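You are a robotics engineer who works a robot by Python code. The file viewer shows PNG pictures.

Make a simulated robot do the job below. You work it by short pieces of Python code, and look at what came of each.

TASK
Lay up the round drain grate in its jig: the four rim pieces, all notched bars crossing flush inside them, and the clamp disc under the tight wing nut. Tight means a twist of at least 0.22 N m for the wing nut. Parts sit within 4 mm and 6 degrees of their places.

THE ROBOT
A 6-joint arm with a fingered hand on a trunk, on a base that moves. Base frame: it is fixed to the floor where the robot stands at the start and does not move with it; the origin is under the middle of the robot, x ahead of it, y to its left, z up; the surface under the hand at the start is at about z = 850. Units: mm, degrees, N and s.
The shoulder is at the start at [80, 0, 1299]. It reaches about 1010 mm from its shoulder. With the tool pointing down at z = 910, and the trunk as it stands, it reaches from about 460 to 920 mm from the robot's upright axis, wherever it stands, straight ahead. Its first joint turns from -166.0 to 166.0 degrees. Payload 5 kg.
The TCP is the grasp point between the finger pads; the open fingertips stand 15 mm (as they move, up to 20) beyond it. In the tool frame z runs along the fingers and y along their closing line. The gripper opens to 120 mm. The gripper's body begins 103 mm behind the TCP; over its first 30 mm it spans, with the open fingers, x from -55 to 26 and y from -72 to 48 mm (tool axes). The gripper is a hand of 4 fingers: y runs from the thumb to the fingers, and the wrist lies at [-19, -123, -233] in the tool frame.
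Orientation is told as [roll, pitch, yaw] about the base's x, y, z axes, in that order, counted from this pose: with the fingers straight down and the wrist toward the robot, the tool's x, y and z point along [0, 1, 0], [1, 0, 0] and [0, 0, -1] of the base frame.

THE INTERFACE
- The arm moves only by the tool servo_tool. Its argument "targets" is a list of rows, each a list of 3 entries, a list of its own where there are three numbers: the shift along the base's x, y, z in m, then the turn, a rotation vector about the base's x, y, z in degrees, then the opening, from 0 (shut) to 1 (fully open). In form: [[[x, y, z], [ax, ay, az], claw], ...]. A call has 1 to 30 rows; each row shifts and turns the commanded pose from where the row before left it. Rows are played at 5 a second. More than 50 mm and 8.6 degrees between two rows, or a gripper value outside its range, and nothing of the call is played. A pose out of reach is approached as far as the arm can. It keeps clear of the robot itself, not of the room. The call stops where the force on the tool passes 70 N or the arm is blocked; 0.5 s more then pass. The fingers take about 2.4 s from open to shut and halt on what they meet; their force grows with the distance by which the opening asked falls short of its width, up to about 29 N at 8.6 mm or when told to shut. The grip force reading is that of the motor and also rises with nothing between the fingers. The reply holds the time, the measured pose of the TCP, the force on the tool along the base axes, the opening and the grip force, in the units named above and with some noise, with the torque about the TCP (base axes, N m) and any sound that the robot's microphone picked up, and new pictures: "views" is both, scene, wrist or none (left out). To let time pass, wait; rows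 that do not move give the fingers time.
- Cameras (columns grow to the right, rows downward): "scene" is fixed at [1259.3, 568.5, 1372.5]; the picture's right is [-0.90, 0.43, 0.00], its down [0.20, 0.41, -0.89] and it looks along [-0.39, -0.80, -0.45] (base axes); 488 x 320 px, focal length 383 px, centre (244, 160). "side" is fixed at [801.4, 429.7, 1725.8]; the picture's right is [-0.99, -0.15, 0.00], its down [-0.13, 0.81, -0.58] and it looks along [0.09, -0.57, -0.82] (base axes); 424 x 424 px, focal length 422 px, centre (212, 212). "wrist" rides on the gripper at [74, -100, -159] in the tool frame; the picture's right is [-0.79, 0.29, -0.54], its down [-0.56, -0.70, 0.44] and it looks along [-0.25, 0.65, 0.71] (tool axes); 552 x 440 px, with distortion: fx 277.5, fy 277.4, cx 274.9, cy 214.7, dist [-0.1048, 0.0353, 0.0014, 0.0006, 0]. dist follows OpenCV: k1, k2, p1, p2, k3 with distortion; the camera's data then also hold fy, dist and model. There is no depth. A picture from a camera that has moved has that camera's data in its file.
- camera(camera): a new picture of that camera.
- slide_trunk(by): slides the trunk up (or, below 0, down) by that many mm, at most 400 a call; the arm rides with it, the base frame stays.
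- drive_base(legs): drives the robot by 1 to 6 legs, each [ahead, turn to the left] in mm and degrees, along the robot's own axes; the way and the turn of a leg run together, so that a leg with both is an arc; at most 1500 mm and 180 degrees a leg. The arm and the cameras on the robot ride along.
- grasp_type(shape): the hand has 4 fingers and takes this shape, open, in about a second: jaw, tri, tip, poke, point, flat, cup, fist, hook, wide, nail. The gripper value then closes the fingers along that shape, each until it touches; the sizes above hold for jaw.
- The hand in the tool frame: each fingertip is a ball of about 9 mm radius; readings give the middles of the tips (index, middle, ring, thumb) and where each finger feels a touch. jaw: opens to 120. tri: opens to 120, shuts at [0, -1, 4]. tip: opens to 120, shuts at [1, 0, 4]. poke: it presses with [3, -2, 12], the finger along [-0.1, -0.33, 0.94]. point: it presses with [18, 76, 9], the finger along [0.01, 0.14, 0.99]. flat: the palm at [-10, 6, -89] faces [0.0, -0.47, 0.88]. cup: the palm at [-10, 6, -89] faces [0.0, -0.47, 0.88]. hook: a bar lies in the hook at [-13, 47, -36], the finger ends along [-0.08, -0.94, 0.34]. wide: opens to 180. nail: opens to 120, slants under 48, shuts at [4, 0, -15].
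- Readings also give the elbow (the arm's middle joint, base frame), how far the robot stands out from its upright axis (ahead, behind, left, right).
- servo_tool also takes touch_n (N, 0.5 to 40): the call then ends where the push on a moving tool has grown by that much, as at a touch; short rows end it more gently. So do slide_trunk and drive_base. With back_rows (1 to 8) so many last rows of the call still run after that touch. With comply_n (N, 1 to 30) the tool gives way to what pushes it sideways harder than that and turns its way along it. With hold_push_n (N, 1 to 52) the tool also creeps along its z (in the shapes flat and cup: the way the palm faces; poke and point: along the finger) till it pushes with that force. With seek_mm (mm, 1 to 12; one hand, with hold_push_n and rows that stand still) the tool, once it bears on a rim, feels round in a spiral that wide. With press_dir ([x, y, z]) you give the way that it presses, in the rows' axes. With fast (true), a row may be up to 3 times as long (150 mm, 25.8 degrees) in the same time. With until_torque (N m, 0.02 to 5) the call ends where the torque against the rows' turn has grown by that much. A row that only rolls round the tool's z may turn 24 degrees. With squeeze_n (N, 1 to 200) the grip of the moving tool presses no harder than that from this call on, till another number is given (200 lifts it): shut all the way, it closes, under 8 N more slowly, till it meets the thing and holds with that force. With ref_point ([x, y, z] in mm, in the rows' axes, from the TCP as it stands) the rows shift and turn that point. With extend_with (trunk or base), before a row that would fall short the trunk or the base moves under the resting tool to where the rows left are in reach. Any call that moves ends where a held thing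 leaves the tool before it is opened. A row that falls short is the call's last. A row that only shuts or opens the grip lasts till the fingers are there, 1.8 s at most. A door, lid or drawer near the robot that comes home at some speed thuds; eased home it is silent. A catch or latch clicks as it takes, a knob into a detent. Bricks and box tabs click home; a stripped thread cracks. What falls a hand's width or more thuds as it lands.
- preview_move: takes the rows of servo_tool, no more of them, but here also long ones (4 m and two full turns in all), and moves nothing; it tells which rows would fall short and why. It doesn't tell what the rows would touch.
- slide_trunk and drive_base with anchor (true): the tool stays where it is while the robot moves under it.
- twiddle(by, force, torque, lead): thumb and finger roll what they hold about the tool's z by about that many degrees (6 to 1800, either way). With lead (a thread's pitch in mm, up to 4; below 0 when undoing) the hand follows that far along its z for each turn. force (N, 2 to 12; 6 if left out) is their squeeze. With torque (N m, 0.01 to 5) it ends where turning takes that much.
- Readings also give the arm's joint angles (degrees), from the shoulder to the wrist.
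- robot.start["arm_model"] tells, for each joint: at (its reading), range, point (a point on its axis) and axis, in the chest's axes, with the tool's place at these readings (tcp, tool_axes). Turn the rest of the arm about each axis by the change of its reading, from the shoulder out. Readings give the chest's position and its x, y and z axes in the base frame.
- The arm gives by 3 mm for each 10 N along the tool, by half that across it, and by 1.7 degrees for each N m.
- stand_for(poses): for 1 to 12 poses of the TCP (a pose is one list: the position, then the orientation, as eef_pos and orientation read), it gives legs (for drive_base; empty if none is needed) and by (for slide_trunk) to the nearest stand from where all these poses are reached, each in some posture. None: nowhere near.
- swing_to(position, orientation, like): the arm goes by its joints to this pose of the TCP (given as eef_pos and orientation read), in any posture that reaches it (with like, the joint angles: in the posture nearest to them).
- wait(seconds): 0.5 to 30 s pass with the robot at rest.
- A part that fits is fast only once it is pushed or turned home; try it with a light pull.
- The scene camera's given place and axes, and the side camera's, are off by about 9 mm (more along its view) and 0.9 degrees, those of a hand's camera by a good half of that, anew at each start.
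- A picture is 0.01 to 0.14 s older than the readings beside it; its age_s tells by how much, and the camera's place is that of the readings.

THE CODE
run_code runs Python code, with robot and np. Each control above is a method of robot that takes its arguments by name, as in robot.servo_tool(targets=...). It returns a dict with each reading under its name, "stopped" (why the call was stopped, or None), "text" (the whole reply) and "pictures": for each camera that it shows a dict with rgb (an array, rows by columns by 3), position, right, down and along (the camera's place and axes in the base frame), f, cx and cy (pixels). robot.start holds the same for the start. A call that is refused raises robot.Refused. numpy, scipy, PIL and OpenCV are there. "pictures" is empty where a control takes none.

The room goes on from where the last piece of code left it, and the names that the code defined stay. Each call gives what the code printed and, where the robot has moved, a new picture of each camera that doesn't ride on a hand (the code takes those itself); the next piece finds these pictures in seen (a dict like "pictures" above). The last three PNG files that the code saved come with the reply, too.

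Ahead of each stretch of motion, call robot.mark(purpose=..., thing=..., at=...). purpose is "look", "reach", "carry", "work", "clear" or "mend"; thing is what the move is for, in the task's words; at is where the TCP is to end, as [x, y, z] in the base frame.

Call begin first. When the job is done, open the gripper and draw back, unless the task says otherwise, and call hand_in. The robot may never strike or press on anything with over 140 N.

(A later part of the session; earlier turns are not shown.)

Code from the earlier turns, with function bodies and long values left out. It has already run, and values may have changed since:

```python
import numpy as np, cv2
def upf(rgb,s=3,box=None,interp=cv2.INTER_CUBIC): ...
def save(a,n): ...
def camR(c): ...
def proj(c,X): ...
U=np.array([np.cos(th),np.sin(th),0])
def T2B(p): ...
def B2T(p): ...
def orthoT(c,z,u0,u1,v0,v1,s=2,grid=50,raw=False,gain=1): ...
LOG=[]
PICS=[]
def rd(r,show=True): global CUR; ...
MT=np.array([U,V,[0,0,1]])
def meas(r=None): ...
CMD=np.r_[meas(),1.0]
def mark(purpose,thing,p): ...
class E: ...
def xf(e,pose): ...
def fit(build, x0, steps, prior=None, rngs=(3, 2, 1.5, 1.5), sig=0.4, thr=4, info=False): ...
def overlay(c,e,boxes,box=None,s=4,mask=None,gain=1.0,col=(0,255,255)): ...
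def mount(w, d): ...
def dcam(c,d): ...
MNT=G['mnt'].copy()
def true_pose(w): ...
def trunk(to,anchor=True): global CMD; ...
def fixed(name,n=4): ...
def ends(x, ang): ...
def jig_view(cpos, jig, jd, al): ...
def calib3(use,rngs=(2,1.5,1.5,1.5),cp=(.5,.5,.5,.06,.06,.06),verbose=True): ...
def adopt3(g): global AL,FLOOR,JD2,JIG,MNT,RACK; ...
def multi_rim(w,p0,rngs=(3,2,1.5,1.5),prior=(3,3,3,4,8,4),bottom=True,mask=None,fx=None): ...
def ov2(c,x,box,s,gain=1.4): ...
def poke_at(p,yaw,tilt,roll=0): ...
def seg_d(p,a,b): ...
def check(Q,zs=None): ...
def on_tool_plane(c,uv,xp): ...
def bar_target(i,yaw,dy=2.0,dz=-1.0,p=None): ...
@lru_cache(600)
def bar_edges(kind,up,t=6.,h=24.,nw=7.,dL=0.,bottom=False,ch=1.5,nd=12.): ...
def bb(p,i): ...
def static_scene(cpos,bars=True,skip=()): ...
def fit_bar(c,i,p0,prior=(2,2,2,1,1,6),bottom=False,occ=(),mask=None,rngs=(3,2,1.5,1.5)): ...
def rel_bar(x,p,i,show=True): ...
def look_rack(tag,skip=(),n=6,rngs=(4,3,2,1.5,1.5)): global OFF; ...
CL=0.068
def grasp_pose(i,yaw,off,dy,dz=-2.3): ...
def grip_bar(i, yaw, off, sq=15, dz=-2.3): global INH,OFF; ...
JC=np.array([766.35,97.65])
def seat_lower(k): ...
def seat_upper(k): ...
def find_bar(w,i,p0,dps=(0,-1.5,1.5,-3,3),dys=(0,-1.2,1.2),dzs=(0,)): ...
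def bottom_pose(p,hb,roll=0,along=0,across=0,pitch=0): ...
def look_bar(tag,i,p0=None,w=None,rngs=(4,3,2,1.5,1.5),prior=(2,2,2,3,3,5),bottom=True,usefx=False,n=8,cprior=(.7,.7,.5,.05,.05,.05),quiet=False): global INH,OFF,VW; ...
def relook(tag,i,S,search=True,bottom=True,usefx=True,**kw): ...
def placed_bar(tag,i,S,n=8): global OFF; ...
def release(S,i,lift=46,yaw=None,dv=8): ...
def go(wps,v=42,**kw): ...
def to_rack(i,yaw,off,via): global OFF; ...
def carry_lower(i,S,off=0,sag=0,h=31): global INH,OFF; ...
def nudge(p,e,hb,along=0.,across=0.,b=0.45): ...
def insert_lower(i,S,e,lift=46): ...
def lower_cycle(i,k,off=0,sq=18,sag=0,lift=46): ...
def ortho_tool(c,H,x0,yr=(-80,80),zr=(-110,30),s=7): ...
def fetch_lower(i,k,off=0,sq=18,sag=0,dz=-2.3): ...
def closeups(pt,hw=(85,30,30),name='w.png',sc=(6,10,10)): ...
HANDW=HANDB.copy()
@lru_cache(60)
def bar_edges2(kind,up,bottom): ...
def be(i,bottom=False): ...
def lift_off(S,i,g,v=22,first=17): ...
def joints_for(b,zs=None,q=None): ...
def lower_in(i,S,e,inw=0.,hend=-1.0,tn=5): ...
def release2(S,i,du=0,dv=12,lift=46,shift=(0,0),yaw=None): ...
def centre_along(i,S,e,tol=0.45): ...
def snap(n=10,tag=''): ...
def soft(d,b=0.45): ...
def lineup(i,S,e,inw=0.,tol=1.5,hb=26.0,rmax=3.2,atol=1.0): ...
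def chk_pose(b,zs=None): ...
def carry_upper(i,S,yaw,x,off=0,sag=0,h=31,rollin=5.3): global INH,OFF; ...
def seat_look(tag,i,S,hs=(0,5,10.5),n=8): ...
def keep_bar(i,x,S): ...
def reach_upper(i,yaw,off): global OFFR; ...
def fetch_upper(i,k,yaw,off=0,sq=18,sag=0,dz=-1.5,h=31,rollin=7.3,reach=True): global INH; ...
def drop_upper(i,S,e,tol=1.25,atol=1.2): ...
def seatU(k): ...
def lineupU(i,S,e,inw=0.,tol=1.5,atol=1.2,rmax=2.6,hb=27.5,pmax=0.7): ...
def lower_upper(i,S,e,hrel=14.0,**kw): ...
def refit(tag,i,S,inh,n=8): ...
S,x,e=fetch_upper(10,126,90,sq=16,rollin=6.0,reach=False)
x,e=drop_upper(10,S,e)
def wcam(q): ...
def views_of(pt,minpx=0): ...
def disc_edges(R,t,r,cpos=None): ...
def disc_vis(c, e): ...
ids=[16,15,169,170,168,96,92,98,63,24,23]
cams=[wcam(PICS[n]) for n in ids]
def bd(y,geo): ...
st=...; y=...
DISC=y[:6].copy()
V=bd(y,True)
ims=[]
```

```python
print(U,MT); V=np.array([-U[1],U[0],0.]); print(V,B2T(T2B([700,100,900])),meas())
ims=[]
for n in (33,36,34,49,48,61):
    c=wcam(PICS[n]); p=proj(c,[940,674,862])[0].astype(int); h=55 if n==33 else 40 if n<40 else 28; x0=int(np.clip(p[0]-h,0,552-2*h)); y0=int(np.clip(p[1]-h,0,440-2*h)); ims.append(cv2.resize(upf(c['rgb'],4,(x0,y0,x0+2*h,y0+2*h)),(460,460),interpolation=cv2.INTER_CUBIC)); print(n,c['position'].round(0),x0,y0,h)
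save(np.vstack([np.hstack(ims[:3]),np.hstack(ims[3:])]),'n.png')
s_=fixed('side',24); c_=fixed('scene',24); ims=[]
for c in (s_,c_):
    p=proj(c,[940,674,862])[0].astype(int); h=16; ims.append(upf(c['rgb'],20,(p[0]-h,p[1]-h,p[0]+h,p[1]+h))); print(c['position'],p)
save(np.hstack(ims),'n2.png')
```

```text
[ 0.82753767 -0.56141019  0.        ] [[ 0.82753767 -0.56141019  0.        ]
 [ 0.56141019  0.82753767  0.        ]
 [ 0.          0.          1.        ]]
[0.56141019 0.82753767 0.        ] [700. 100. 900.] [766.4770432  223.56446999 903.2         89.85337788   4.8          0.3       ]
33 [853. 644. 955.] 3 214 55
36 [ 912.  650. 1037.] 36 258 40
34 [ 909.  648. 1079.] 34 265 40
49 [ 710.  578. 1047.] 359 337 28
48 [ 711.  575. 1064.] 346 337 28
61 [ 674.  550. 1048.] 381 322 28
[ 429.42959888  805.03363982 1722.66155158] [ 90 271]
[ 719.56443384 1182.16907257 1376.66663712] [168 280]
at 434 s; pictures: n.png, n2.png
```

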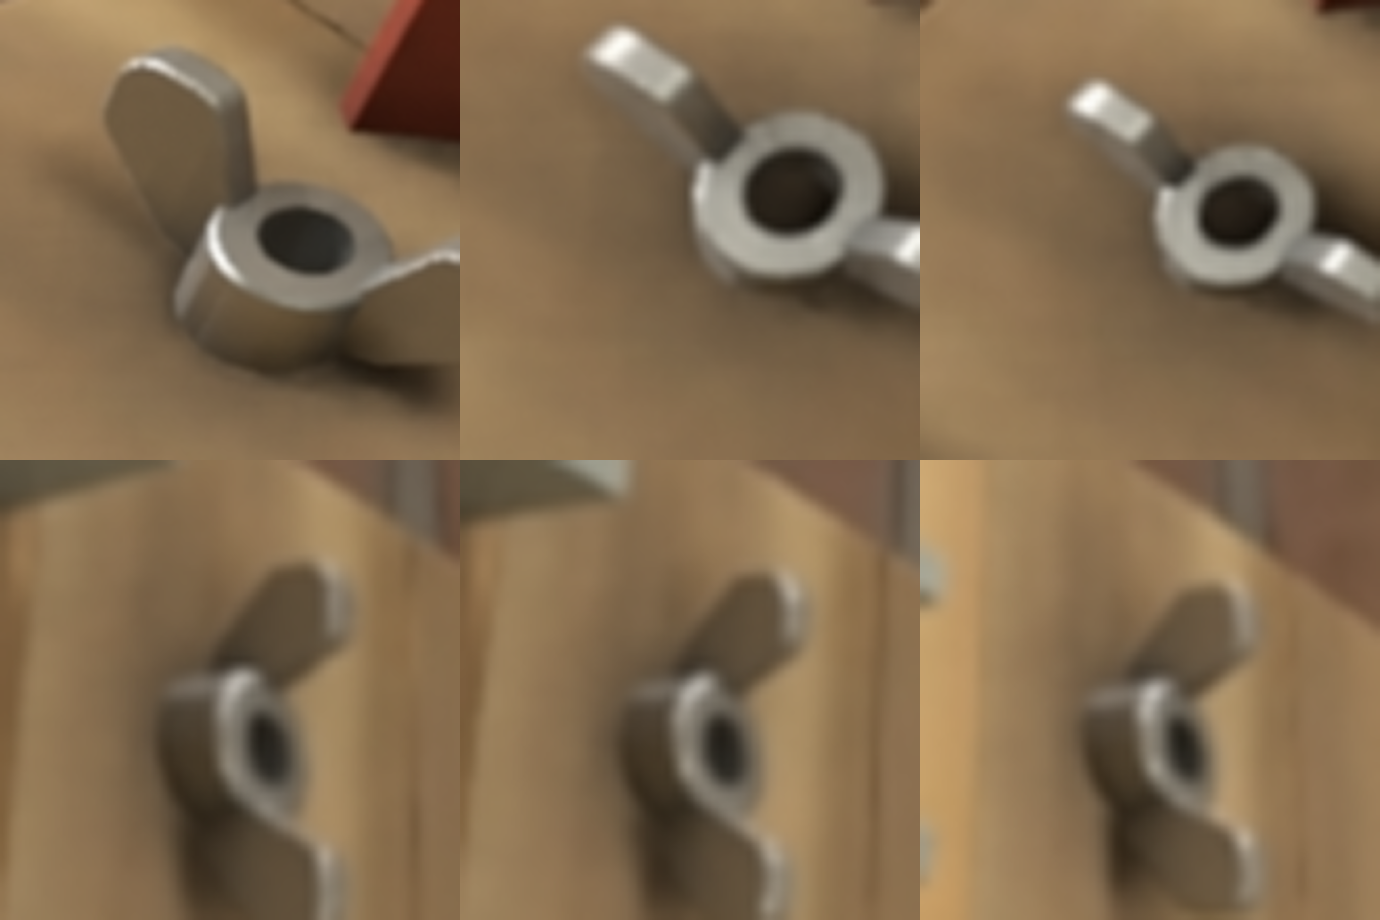

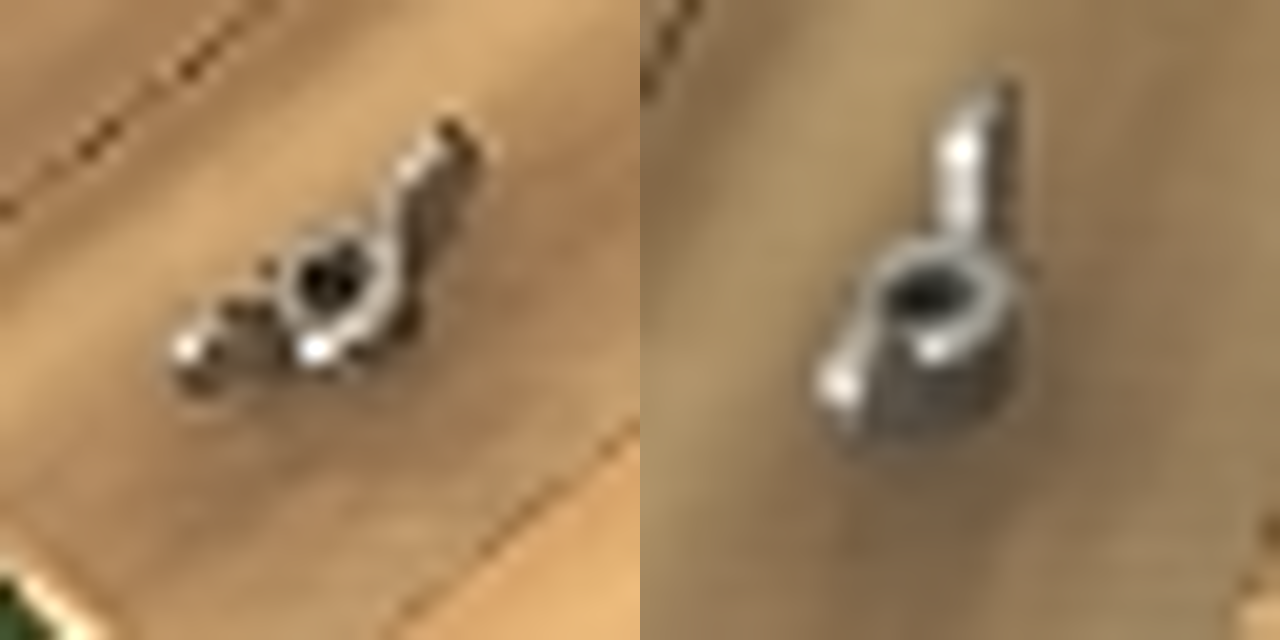

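```python
ids=[33,36,35,34,49,48,61,50]; cams=[wcam(PICS[n]) for n in ids]
# hole centres picked by eye
obs=[(33,3+305/460*110,214+240/460*110),(36,36+(790-460)/460*80,258+190/460*80),(34,34+(1238-920)/460*80,265+210/460*80),(49,359+266/460*56,337+(742-460)/460*56),(61,381+(1184-920)/460*56,322+(750-460)/460*56)]
from scipy.optimize import least_squares
sol=least_squares(lambda X:np.concatenate([proj(wcam(PICS[n]),X)[0]-[a-.5,b-.5] for n,a,b in obs]),[940,674,862]); print(sol.x,sol.fun.round(1))
def hub_edges(R,t,r,Rb):
    e=E()
    for a0 in (-60,120): e.arc([0,0,0],R,a0,a0+115,1,1,16,0); e.arc([0,0,-t],Rb,a0,a0+115,1,-1,16,2)
    e.arc([0,0,0],r,0,340,-1,1,18,1)
    return e.done()
def bn(y,geo):
    e=xf(hub_edges(y[3],y[4],y[5],y[6]),[y[0],y[1],y[2],0,0,0])
    return [(dcam(c,np.r_[y[7+3*k:10+3*k],0,0,0]),e,[] if geo else None,None) for k,c in enumerate(cams)]
y,st=fit(bn,np.r_[sol.x,8.2,11,4.2,8.8,np.zeros(3*len(ids))],0.02,[2,2,2,2,3,2,2]+[.7]*(3*len(ids)),rngs=(4,3,2,1.5,1.5),thr=4)
print(y[:7].round(2),st['sd'][:7].round(2),st['n'],st['med']); NUT=y[:7].copy()
VV=bn(y,True); ims=[]
for k in (0,1,4):
    c,e_,bx,m=VV[k]; p=proj(c,y[:3])[0].astype(int); h=(75,52,0,0,35)[k]; x0=int(np.clip(p[0]-h,0,552-2*h)); y0=int(np.clip(p[1]-h,0,440-2*h)); ims.append(cv2.resize(overlay(c,e_,bx,(x0,y0,x0+2*h,y0+2*h),6,m),(460,460)))
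save(np.hstack(ims),'n.png')
def ortho_plane(c,o,a,b,ar,br,s=16,step=5):
    A_,B_=np.meshgrid(np.arange(ar[0],ar[1],1/s),np.arange(br[1],br[0],-1/s))
    P=np.array(o,float)+A_.reshape(-1,1)*np.array(a,float)+B_.reshape(-1,1)*np.array(b,float); p=proj(c,P).astype(np.float32)
    im=cv2.remap(np.asarray(c['rgb'],np.float32),p[:,0].reshape(A_.shape),p[:,1].reshape(A_.shape),cv2.INTER_CUBIC); im=np.ascontiguousarray(np.clip(im*1.15,0,255).astype(np.uint8))
    for t in np.arange(np.ceil(ar[0]/step)*step,ar[1],step):
        X=int((t-ar[0])*s); cv2.putText(im,str(int(t)),(X-8,12),0,.4,(255,255,0),1)
        for t2 in np.arange(np.ceil(br[0]/step)*step,br[1],step): cv2.drawMarker(im,(X,int((br[1]-t2)*s)),(0,255,255),cv2.MARKER_CROSS,5,1)
    for t2 in np.arange(np.ceil(br[0]/step)*step,br[1],step): cv2.putText(im,str(int(t2)),(2,int((br[1]-t2)*s)+4),0,.4,(255,255,0),1)
    return im
c=VV[1][0]
save(np.hstack([ortho_plane(VV[k][0],[y[0],y[1],y[2]+12],[0,-1,0],[1,0,0],(-30,30),(-18,18),11) for k in (1,3)]),'n2.png')
```

```text
[947.53564732 670.40606352 858.60975662] [ 1.1 -1.2 -0.6  0.7 -1.1 -1.  -1.6  1.2 -1.7  0.1]
[946.7  669.82 860.3    7.98   9.07   4.09   8.12] [0.22 0.15 0.28 0.03 0.13 0.03 0.07] 487 0.28199567692524835
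at 434 s; pictures: n.png, n2.png
```

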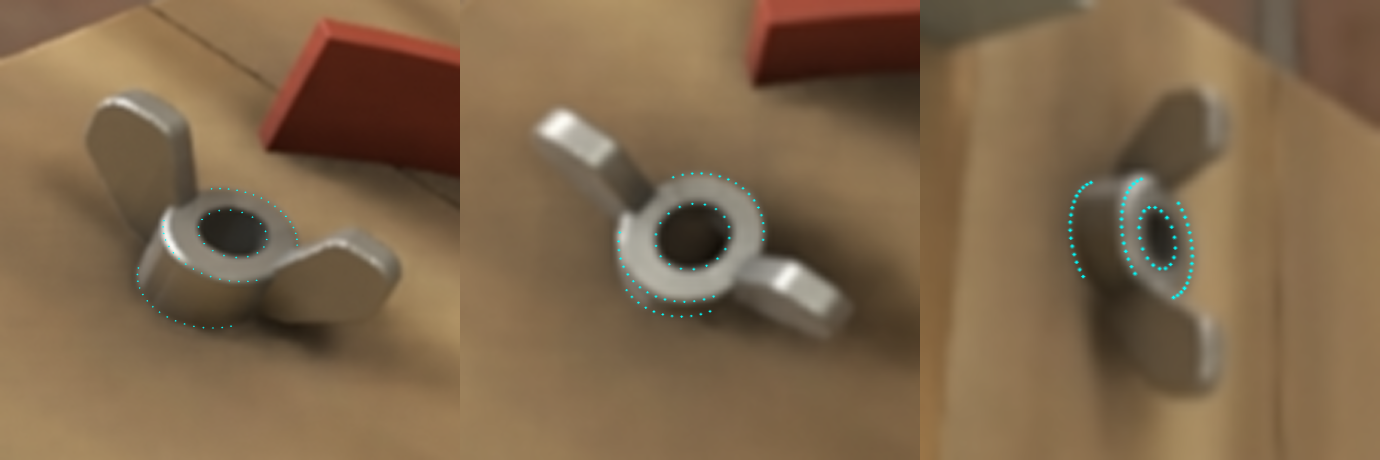

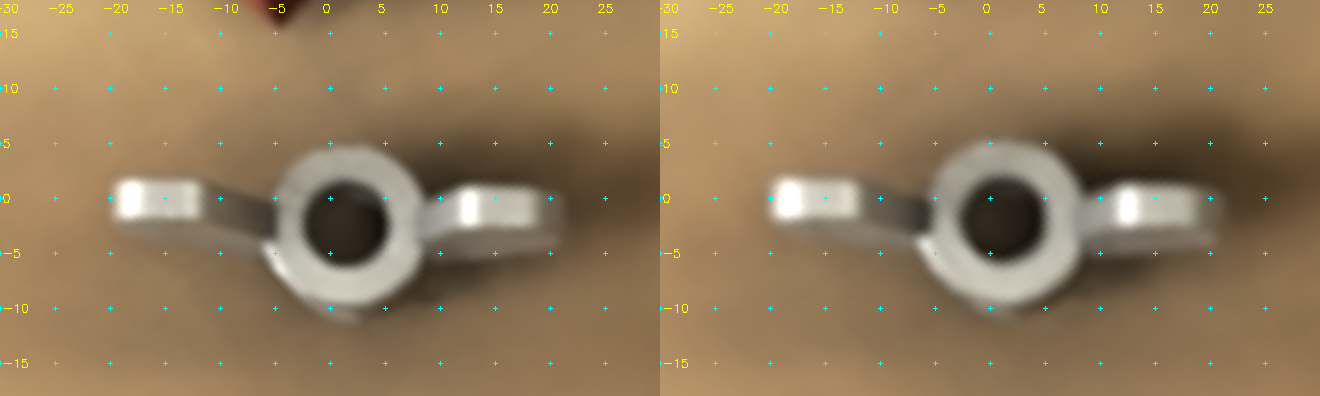

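```python
save(np.vstack([ortho_plane(VV[k][0],[NUT[0]-1.9,NUT[1],NUT[2]],[0,-1,0],[0,0,1],(-30,30),(-14,16),16) for k in (0,4)]),'n.png')
# stud: top ring and side lines
def stud_edges(c,y):
    e=E(); ctr=np.array([y[0],y[1],y[2]]); r=y[3]; d=c['position']-ctr; d[2]=0; d/=np.linalg.norm(d); t=np.array([-d[1],d[0],0])
    for s in (-1,1): e.line(ctr+s*r*t-[0,0,1.5],ctr+s*r*t-[0,0,22],d,s*t,8,0,0.05)
    a=np.degrees(np.arctan2(-d[1],-d[0])); e.arc(ctr,r,a-70,a+70,1,1,9,1)
    return e.done()
cand=[(round(float(np.linalg.norm(wcam(q)['position']-[JC[0],JC[1],922]))),n,q['tag']) for n,q in enumerate(PICS) if 'dc' in q and n>55 and not HANDW[int(np.clip(proj(wcam(q),[JC[0],JC[1],922])[0][1],0,439)),int(np.clip(proj(wcam(q),[JC[0],JC[1],922])[0][0],0,551))]]
cand=sorted(cand)[:40]; print(cand)
sel=[n for _,n,t in cand if t in ('over6','line6','low6','done6','over12','line12','low12','drop12','over8','low8','drop8','over15','low15','done3','over1','done1')][:14]
cams=[wcam(PICS[n]) for n in sel]
def bs_(y,geo): return [(dcam(c,np.r_[y[4+3*k:7+3*k],0,0,0]),stud_edges(c,y),[] if geo else None,HANDW) for k,c in enumerate(cams)]
y,st=fit(bs_,np.r_[JC[0],JC[1],922.5,4,np.zeros(3*len(sel))],0.02,[1,1,2,1]+[.25]*(3*len(sel)),rngs=(3,2,1.5,1.5),thr=3)
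print(y[:4].round(2),st['sd'][:4].round(2),st['n'],st['med']); STUD=y[:4].copy()
VV2=bs_(y,True); ims=[]
for k in range(0,12):
    c,e_,bx,m=VV2[k%len(VV2)]; p=proj(c,y[:3]-[0,0,8])[0].astype(int); h=28; x0=int(np.clip(p[0]-h,0,552-2*h)); y0=int(np.clip(p[1]-h,0,440-2*h)); ims.append(overlay(c,e_,bx,(x0,y0,x0+2*h,y0+2*h),6,m,gain=1.3))
save(np.vstack([np.hstack(ims[4*j:4*j+4]) for j in range(3)]),'s.png')
```

```text
[(145, 97, 'drop4'), (146, 66, 'seat1'), (146, 96, 'seat4'), (148, 95, 'seat4'), (148, 174, 'low11'), (148, 175, 'low11'), (149, 176, 'drop11'), (151, 94, 'low4'), (152, 138, 'drop15'), (153, 137, 'in15'), (154, 200, 'low10'), (155, 136, 'low15'), (155, 201, 'low10'), (155, 202, 'drop10'), (156, 65, 'low1'), (157, 118, 'slide6'), (157, 119, 'slide6'), (158, 117, 'slide6'), (159, 116, 'seat6'), (160, 172, 'line11'), (160, 173, 'line11'), (163, 133, 'line15'), (165, 93, 'line4'), (165, 115, 'low6'), (166, 134, 'line15'), (166, 135, 'line15'), (166, 171, 'over11'), (167, 165, 'low12'), (167, 199, 'over10'), (168, 64, 'line1'), (168, 166, 'low12'), (168, 167, 'drop12'), (169, 183, 'low8'), (170, 92, 'over4'), (170, 184, 'drop8'), (174, 132, 'over15'), (177, 113, 'line6'), (177, 181, 'line8'), (178, 63, 'over1'), (178, 112, 'line6')]
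[766.36  97.54 920.87   3.86] [0.06 0.06 0.13 0.03] 224 0.2730928988670793
at 434 s; pictures: n.png, s.png
```

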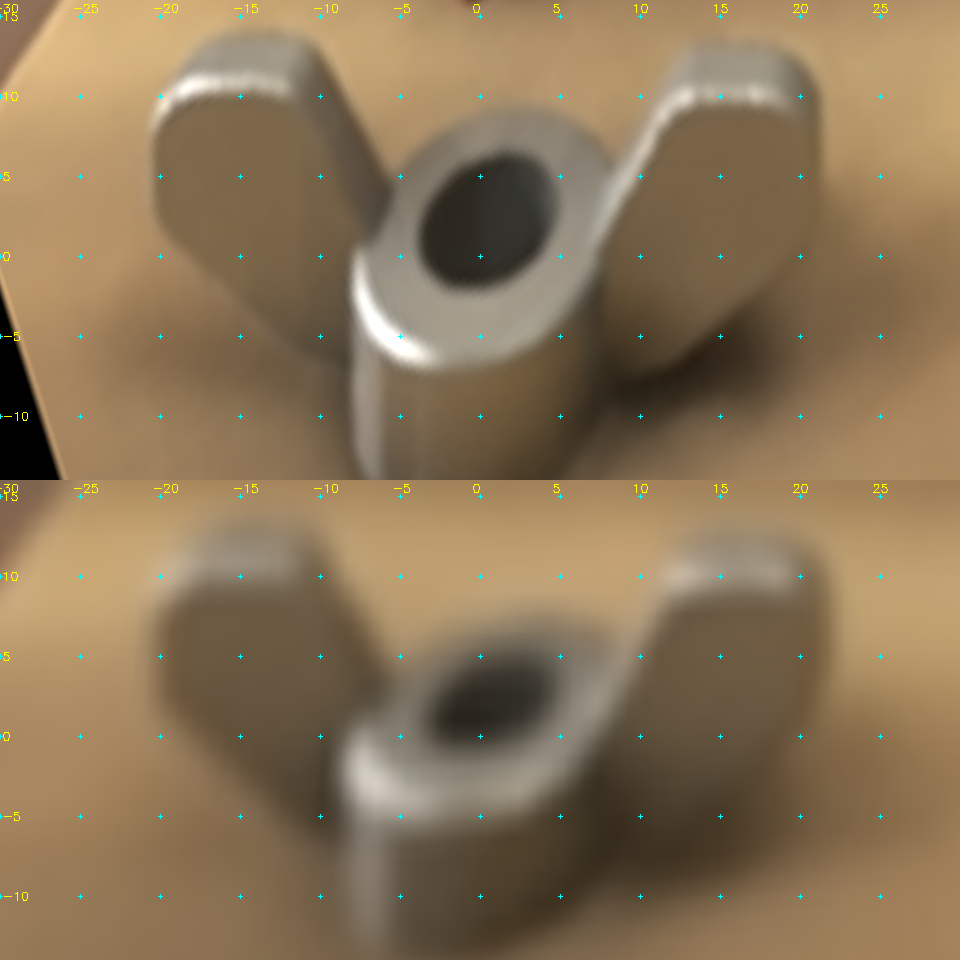

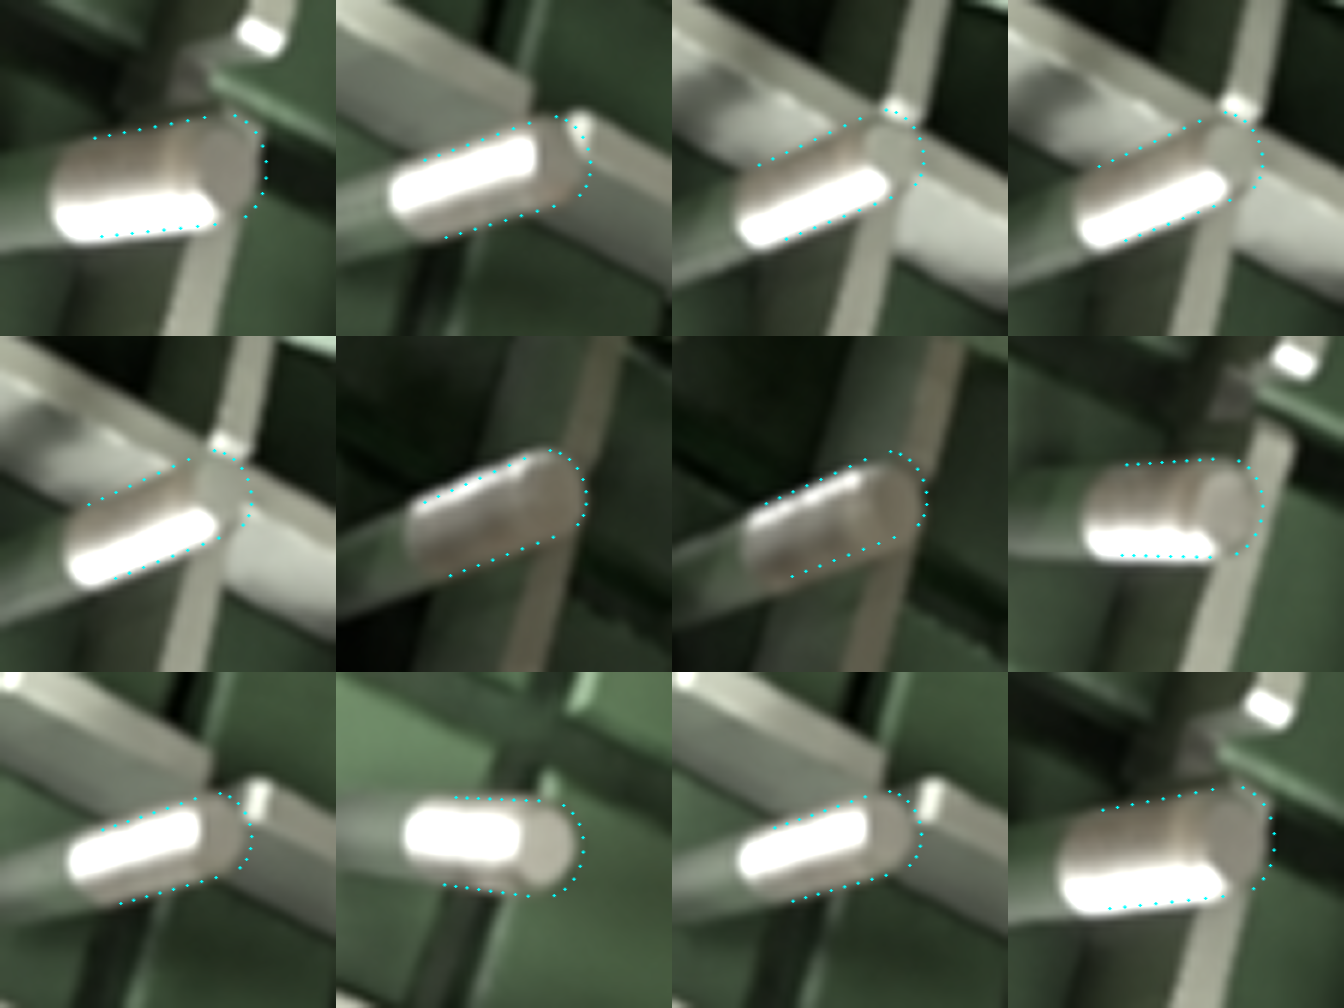

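```python
ims=[]
for n,(pt,z) in ((169,(DISC,853)),(92,(DISC,853)),(49,(NUT,852)),(36,(NUT,852))):
    c=wcam(PICS[n]); ims.append(orthoT(c,z+8,pt[0]-90,pt[0]+60,pt[1]-80,pt[1]+80,s=4,grid=20))
save(np.vstack([np.hstack(ims[:2]),np.hstack(ims[2:])]),'o.png')
for zs in (1440,1408,1380):
  for b in ([980,351,868,0,0,0],[980,351,868,40,0,0],[947,670,866,0,0,0],[766,97,930,0,0,0],[766,97,930,60,0,0],[766,97,930,90,0,0],[766,97,930,-90,0,0]):
    q,e_,el,wr=joints_for(b,zs); print(zs,b,q,e_,'elbow',el)
```

```text
1440 [980, 351, 868, 0, 0, 0] [ 12.  30.   0.  66.  -4. -59.   7.] 0.0 elbow [ 517.  295. 1105.]
1440 [980, 351, 868, 40, 0, 0] [ 19.  37.   0.  54.  26. -64. -47.] 0.0 elbow [ 558.  264. 1137.]
1440 [947, 670, 866, 0, 0, 0] [-17.  50.   0.  28. -27. -50.  48.] 0.0 elbow [ 559.  464. 1208.]
1440 [766, 97, 930, 0, 0, 0] [ 46.   7.   0. 110.  17. -84. -25.] 0.0 elbow [ 361.  228. 1041.]
1440 [766, 97, 930, 60, 0, 0] [  51.   23.    0.   88.   39. -108.  -80.] 0.0 elbow [ 445.  164. 1079.]
1440 [766, 97, 930, 90, 0, 0] [  49.   31.    0.   74.   37. -120. -106.] 0.0 elbow [ 494.  146. 1112.]
1440 [766, 97, 930, -90, 0, 0] [  24.   15.    0.  100.  -38. -106.   70.] 0.0 elbow [ 423.  255. 1056.]
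1408 [980, 351, 868, 0, 0, 0] [ 12.  30.   0.  71.  -4. -64.   7.] 0.0 elbow [ 518.  295. 1074.]
1408 [980, 351, 868, 40, 0, 0] [ 19.  36.   0.  60.  25. -69. -45.] 0.0 elbow [ 556.  264. 1103.]
1408 [947, 670, 866, 0, 0, 0] [-17.  47.   0.  39. -24. -57.  43.] 0.0 elbow [ 549.  456. 1159.]
1408 [766, 97, 930, 0, 0, 0] [ 46.   9.   0. 114.  16. -89. -23.] 0.0 elbow [ 372.  222. 1012.]
1408 [766, 97, 930, 60, 0, 0] [  51.   24.    0.   92.   40. -112.  -77.] 0.0 elbow [ 451.  159. 1052.]
1408 [766, 97, 930, 90, 0, 0] [  49.   32.    0.   78.   39. -124. -102.] 0.0 elbow [ 499.  143. 1084.]
1408 [766, 97, 930, -90, 0, 0] [  24.   16.    0.  104.  -40. -110.   67.] 0.0 elbow [ 434.  253. 1028.]
1380 [980, 351, 868, 0, 0, 0] [ 12.  30.   0.  75.  -4. -69.   6.] 0.0 elbow [ 521.  295. 1048.]
1380 [980, 351, 868, 40, 0, 0] [ 19.  36.   0.  64.  25. -73. -43.] 0.0 elbow [ 557.  264. 1076.]
1380 [947, 670, 866, 0, 0, 0] [-17.  46.   0.  46. -23. -62.  41.] 0.0 elbow [ 545.  454. 1125.]
1380 [766, 97, 930, 0, 0, 0] [ 46.  11.   0. 117.  17. -94. -22.] 0.0 elbow [384. 216. 987.]
1380 [766, 97, 930, 60, 0, 0] [  51.   25.    0.   94.   42. -115.  -74.] 0.0 elbow [ 459.  154. 1029.]
1380 [766, 97, 930, 90, 0, 0] [  49.   33.    0.   81.   41. -127.  -99.] 0.0 elbow [ 504.  140. 1061.]
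1380 [766, 97, 930, -90, 0, 0] [  24.   18.    0.  106.  -41. -113.   64.] 0.0 elbow [ 445.  252. 1005.]
at 434 s; pictures: o.png
```

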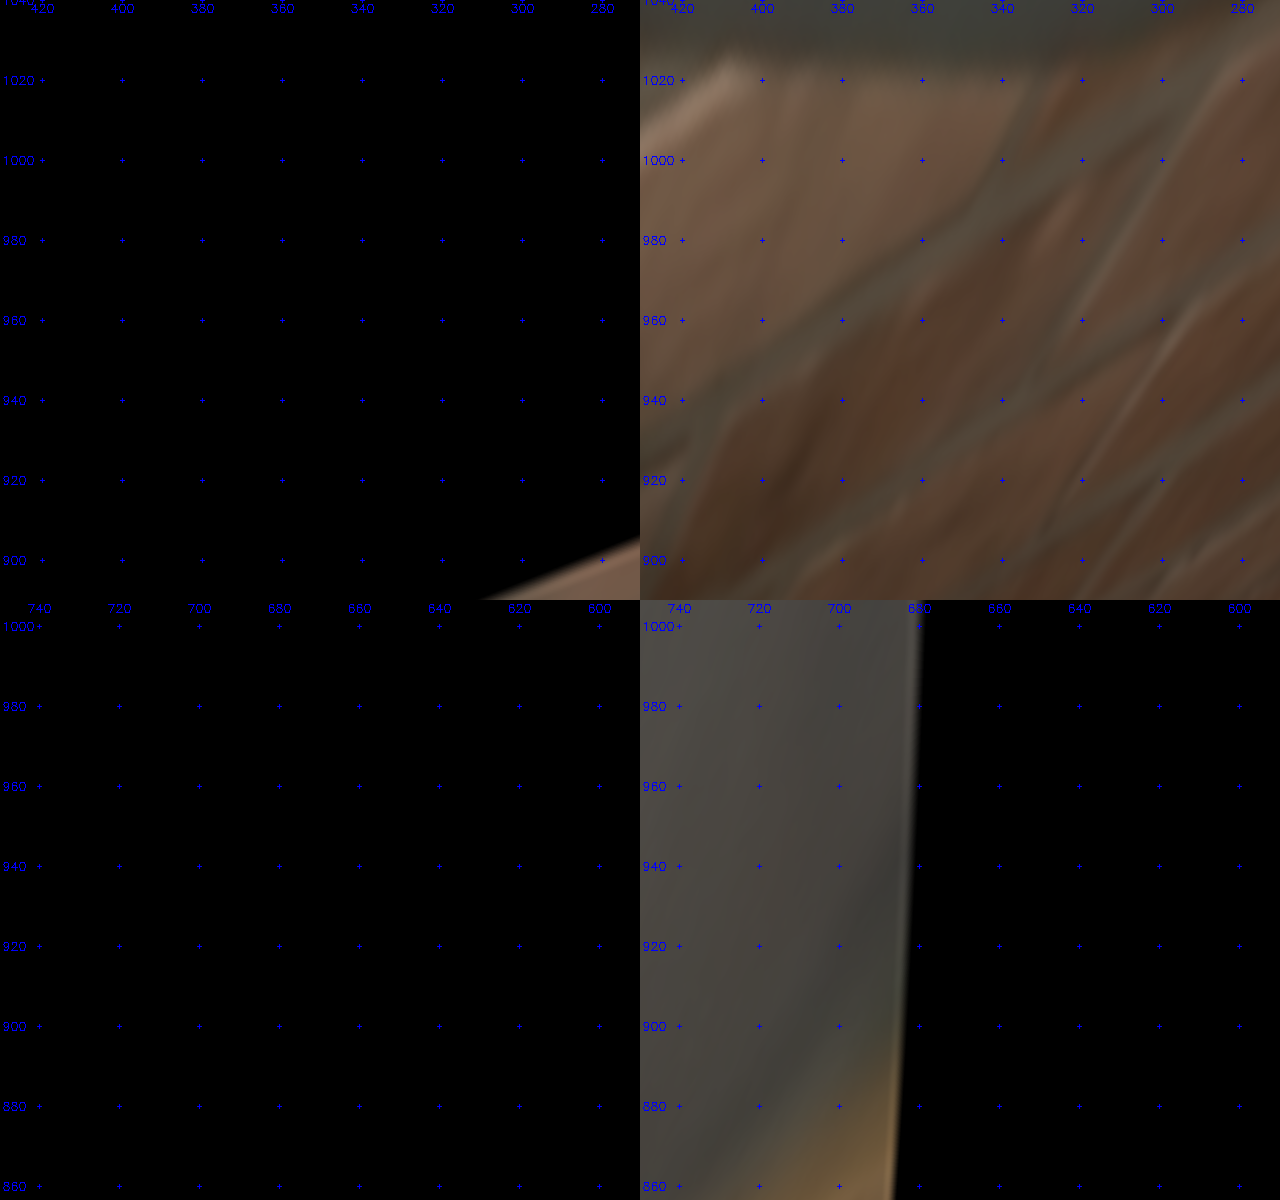

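```python
ims=[]
for n,pt in ((169,DISC),(98,DISC),(49,NUT),(36,NUT)):
    c=wcam(PICS[n]); ims.append(ortho_plane(c,[pt[0],pt[1],858],[0,-1,0],[1,0,0],(-80,80),(-90,50),4,20))
save(np.vstack([np.hstack(ims[:2]),np.hstack(ims[2:])]),'o.png')
```

```text
at 434 s; pictures: o.png
```

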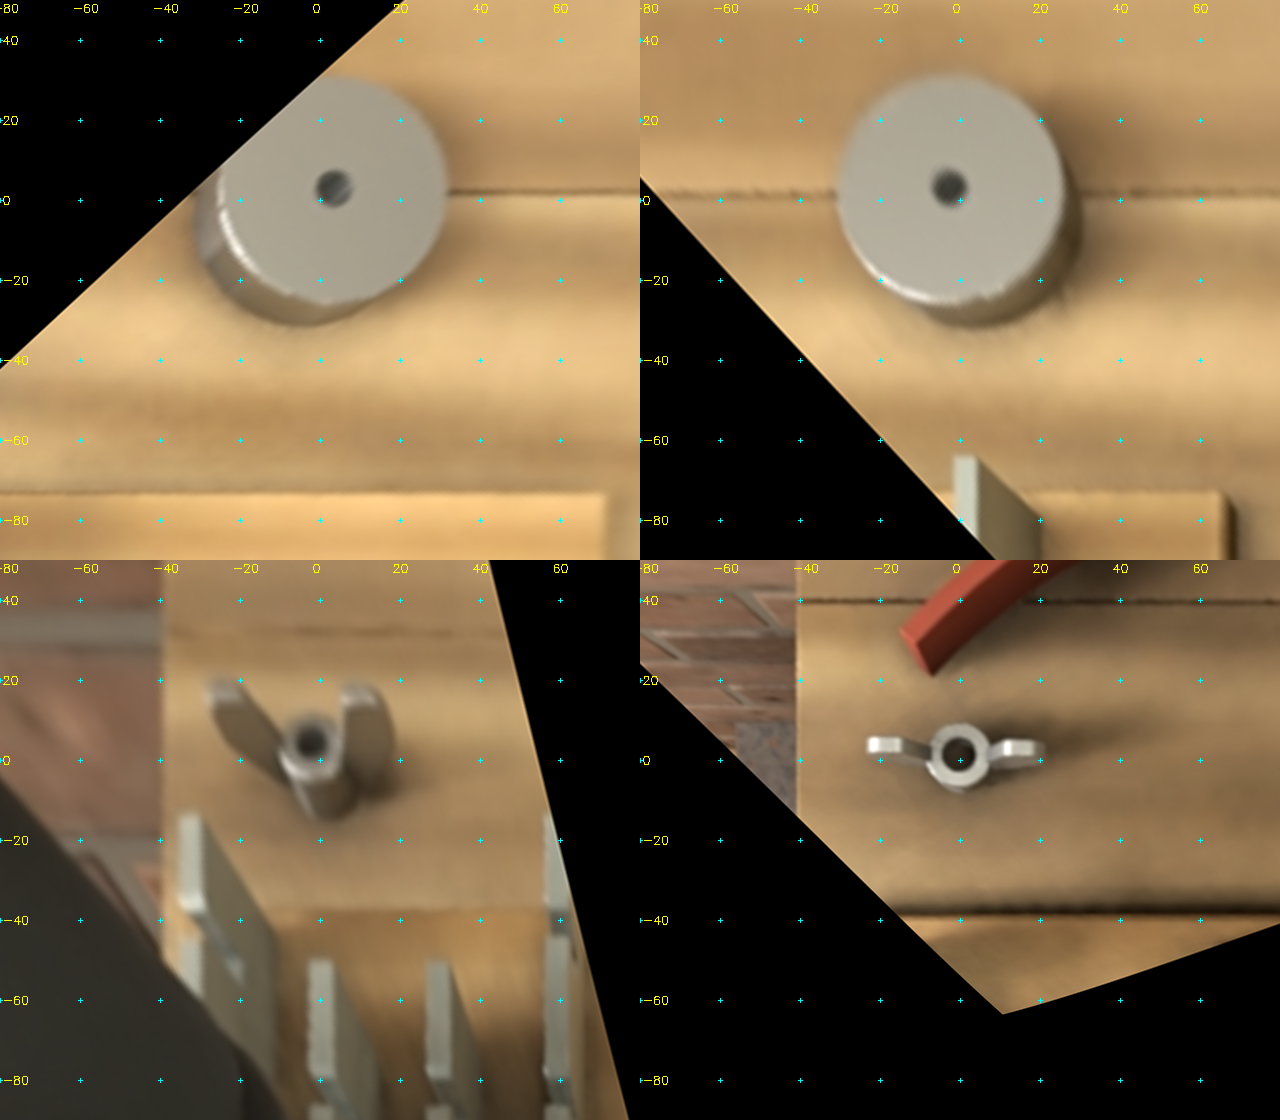

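```python
c=CMD.copy(); OFF=np.zeros(6); g=np.array([DISC[0]-0.8,DISC[1],890+97,0,0,0,0.58]); mark('reach','clamp disc',[DISC[0],DISC[1],870])
go([np.r_[c[0]+2,c[1]+3,c[2]+20,c[3]-2,c[4]*.7,0,CL+0.01],np.r_[870,290,965,45,0,0,0.33],g])
trunk(CUR['chest position'][2]-97,anchor=False); print(CMD,meas(),CUR['fingertips'],CUR['finger_gap'])
w=snap(8,'abovedisc'); print(true_pose(w)); save(upf(w['rgb'],2.5),'w.png')
```

```text
n 15 q4min 73 q6min -107 arm-over-bench 184 fan 106 err 0.0
trunk [308.6, 86.5, 1411.5] [980.2 351.7 888.9  -0.   -0.   -0.1] None
[979.42876075 350.59971966 890.          -0.           0.           0.           0.58      ] [980.22815889 351.65779745 888.9         -0.04662212  -0.          -0.1       ] [[10.4, 43.5, 5.5], [-11.0, 43.6, 5.4], [-32.7, -7.4, -65.7], [-0.2, -45.1, 4.1]] 70.7
[980.64577123 352.62893989 889.61840157  -0.03728418  -0.01549698  -0.03522469]
at 439 s; pictures: scene, side, w.png
```

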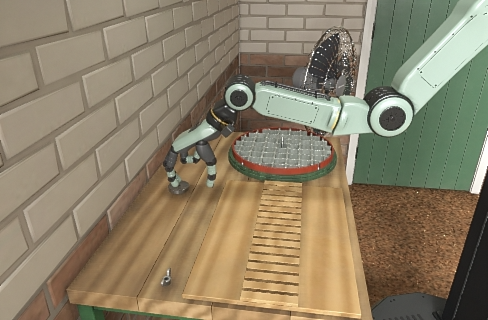

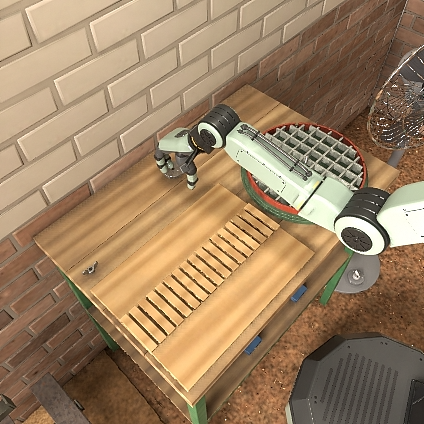

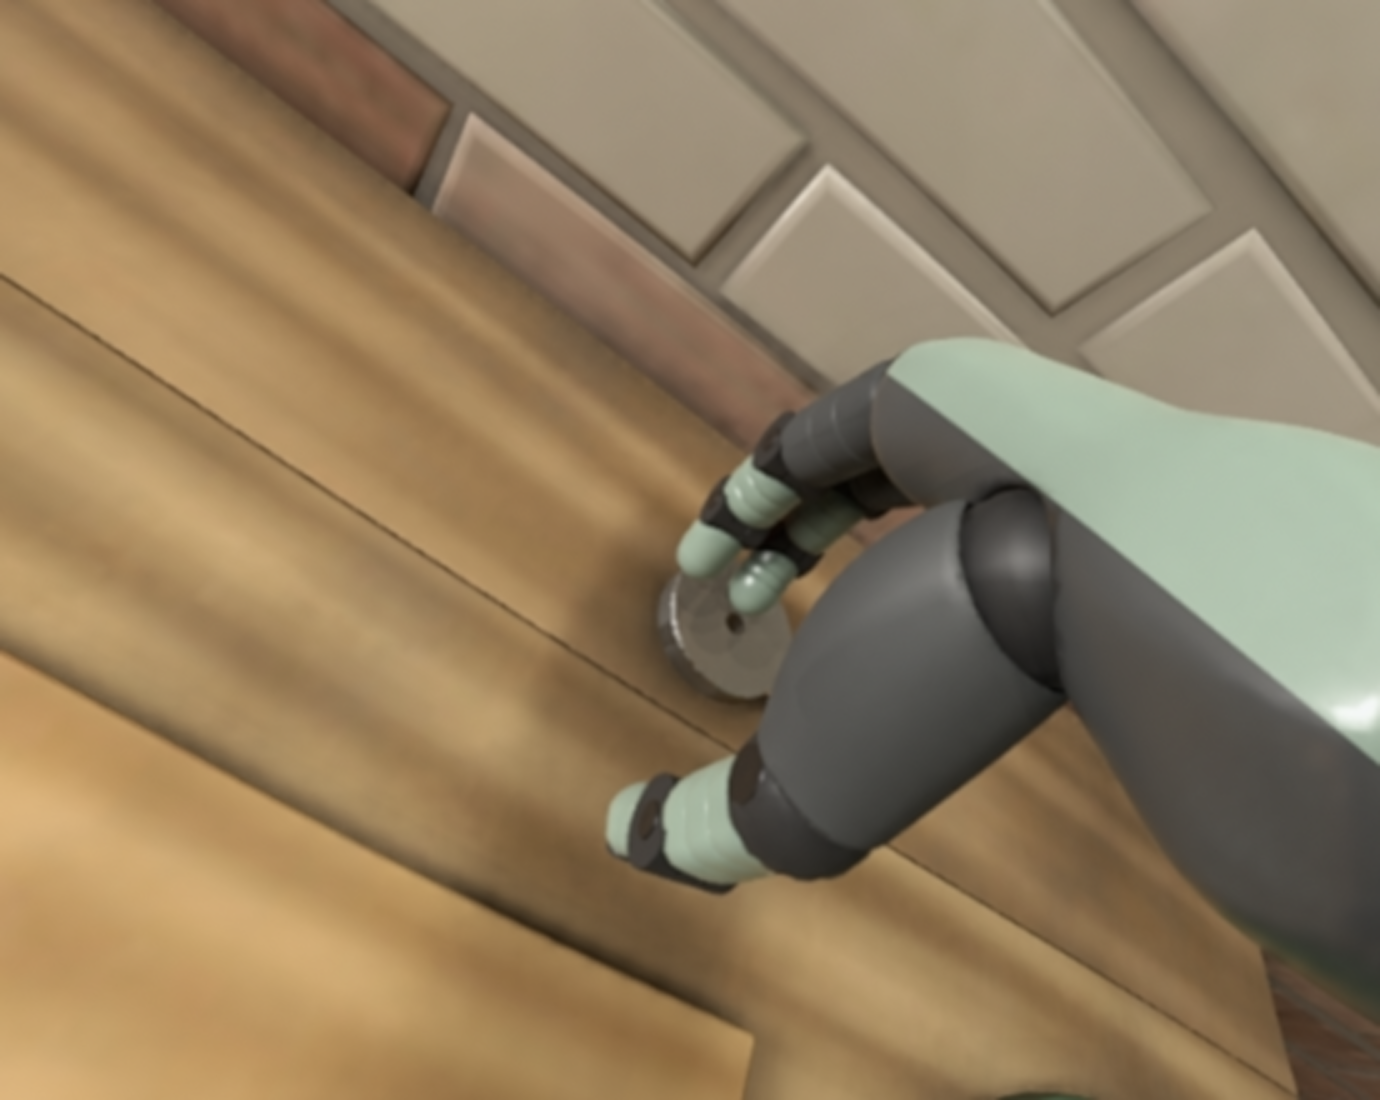

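```python
for r_ in LOG[-3:]: print(r_['text']); print('---')
s_=fixed('side',8); c_=fixed('scene',8); ims=[]
for c in (s_,c_):
    p=proj(c,[990,351,862])[0].astype(int); h=40; im=np.ascontiguousarray(upf(c['rgb'],8,(p[0]-h,p[1]-h,p[0]+h,p[1]+h)))
    for a in range(0,360,15):
        q=(proj(c,DISC[:3]+28*np.array([np.cos(np.radians(a)),np.sin(np.radians(a)),0]))[0]-[p[0]-h,p[1]-h]+.5)*8; cv2.circle(im,(int(q[0]),int(q[1])),1,(0,255,255),-1)
    ims.append(im)
save(np.hstack(ims),'f.png')
c=wcam(PICS[-1]); save(ortho_plane(c,[DISC[0],DISC[1],DISC[2]],[0,-1,0],[1,0,0],(-80,80),(-90,110),5,20),'o.png')
```

```text
clock: 433.9
eef_pos: [759.8, -245.3, 903.2]
orientation: [0.3, -4.8, 55.7]
contact_force: [0.0, 0.2, 0.4]
mean force: [-0.3, 0.09, -0.44]
moment: [0.01, 0.0, 0.02]
finger_gap: 7.4
finger_force: 0.0
shape: tri
fingertips: [[11.1, 12.6, 5.3], [-11.4, 13.7, 5.1], [-33.2, -8.2, -67.0], [0.2, -14.6, 2.3]]
joint angles: [38.7, 23.2, 0.0, 69.3, 40.3, -105.7, -103.8]
elbow: [498.3, -98.1, 1150.9]
joints allow a turn about the tool's z of: [200.0, -30.0]
trunk travel left (down, up): [-787.0, 53.0]
robot x, y, heading: [308.5, 85.2, -16.1]
stands out: [587.0, 296.0, 338.0, 402.0]
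chest position: [309.6, 85.7, 1508.8]
chest axes: [[0.9607, -0.2775, 0.0], [0.2775, 0.9607, 0.0001], [0.0, -0.0001, 1.0]]
stops so far: 1
---
clock: 437.5
eef_pos: [1008.7, -260.2, 985.0]
orientation: [-0.1, 0.1, -34.2]
contact_force: [1.2, -0.2, -0.9]
moment: [-0.01, 0.01, -0.02]
finger_gap: 67.0
finger_force: 0.1
shape: tri
fingertips: [[10.4, 43.5, 5.5], [-11.2, 43.3, 4.8], [-32.7, -7.4, -65.7], [-0.2, -45.1, 4.1]]
joint angles: [11.8, 30.3, 0.0, 73.1, -4.2, -66.9, 6.7]
elbow: [599.1, -50.1, 1174.3]
joints allow a turn about the tool's z of: [80.0, -70.0]
trunk travel left (down, up): [-787.0, 53.0]
robot x, y, heading: [308.5, 85.2, -16.1]
stands out: [847.0, 296.0, 338.0, 338.0]
chest position: [309.6, 85.6, 1508.8]
chest axes: [[0.9607, -0.2774, -0.0001], [0.2774, 0.9607, 0.0002], [0.0, -0.0002, 1.0]]
stops so far: 1
---
clock: 439.2
eef_pos: [1008.6, -259.3, 888.9]
orientation: [-0.1, 0.0, -34.2]
contact_force: [-0.1, -0.1, 0.2]
moment: [0.0, 0.02, -0.03]
finger_gap: 70.7
finger_force: 0.1
shape: tri
fingertips: [[10.4, 43.5, 5.5], [-11.0, 43.6, 5.4], [-32.7, -7.4, -65.7], [-0.2, -45.1, 4.1]]
joint angles: [11.8, 30.4, 0.0, 73.3, -4.2, -67.0, 6.6]
elbow: [596.4, -49.7, 1081.1]
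trunk travel left (down, up): [-690.0, 150.0]
robot x, y, heading: [308.5, 85.2, -16.1]
stands out: [847.0, 296.0, 338.0, 338.0]
chest position: [308.6, 86.5, 1411.5]
chest axes: [[0.9607, -0.2775, 0.0002], [0.2775, 0.9607, 0.0], [-0.0002, 0.0, 1.0]]
stops so far: 1
---
at 439 s; pictures: f.png, o.png
```

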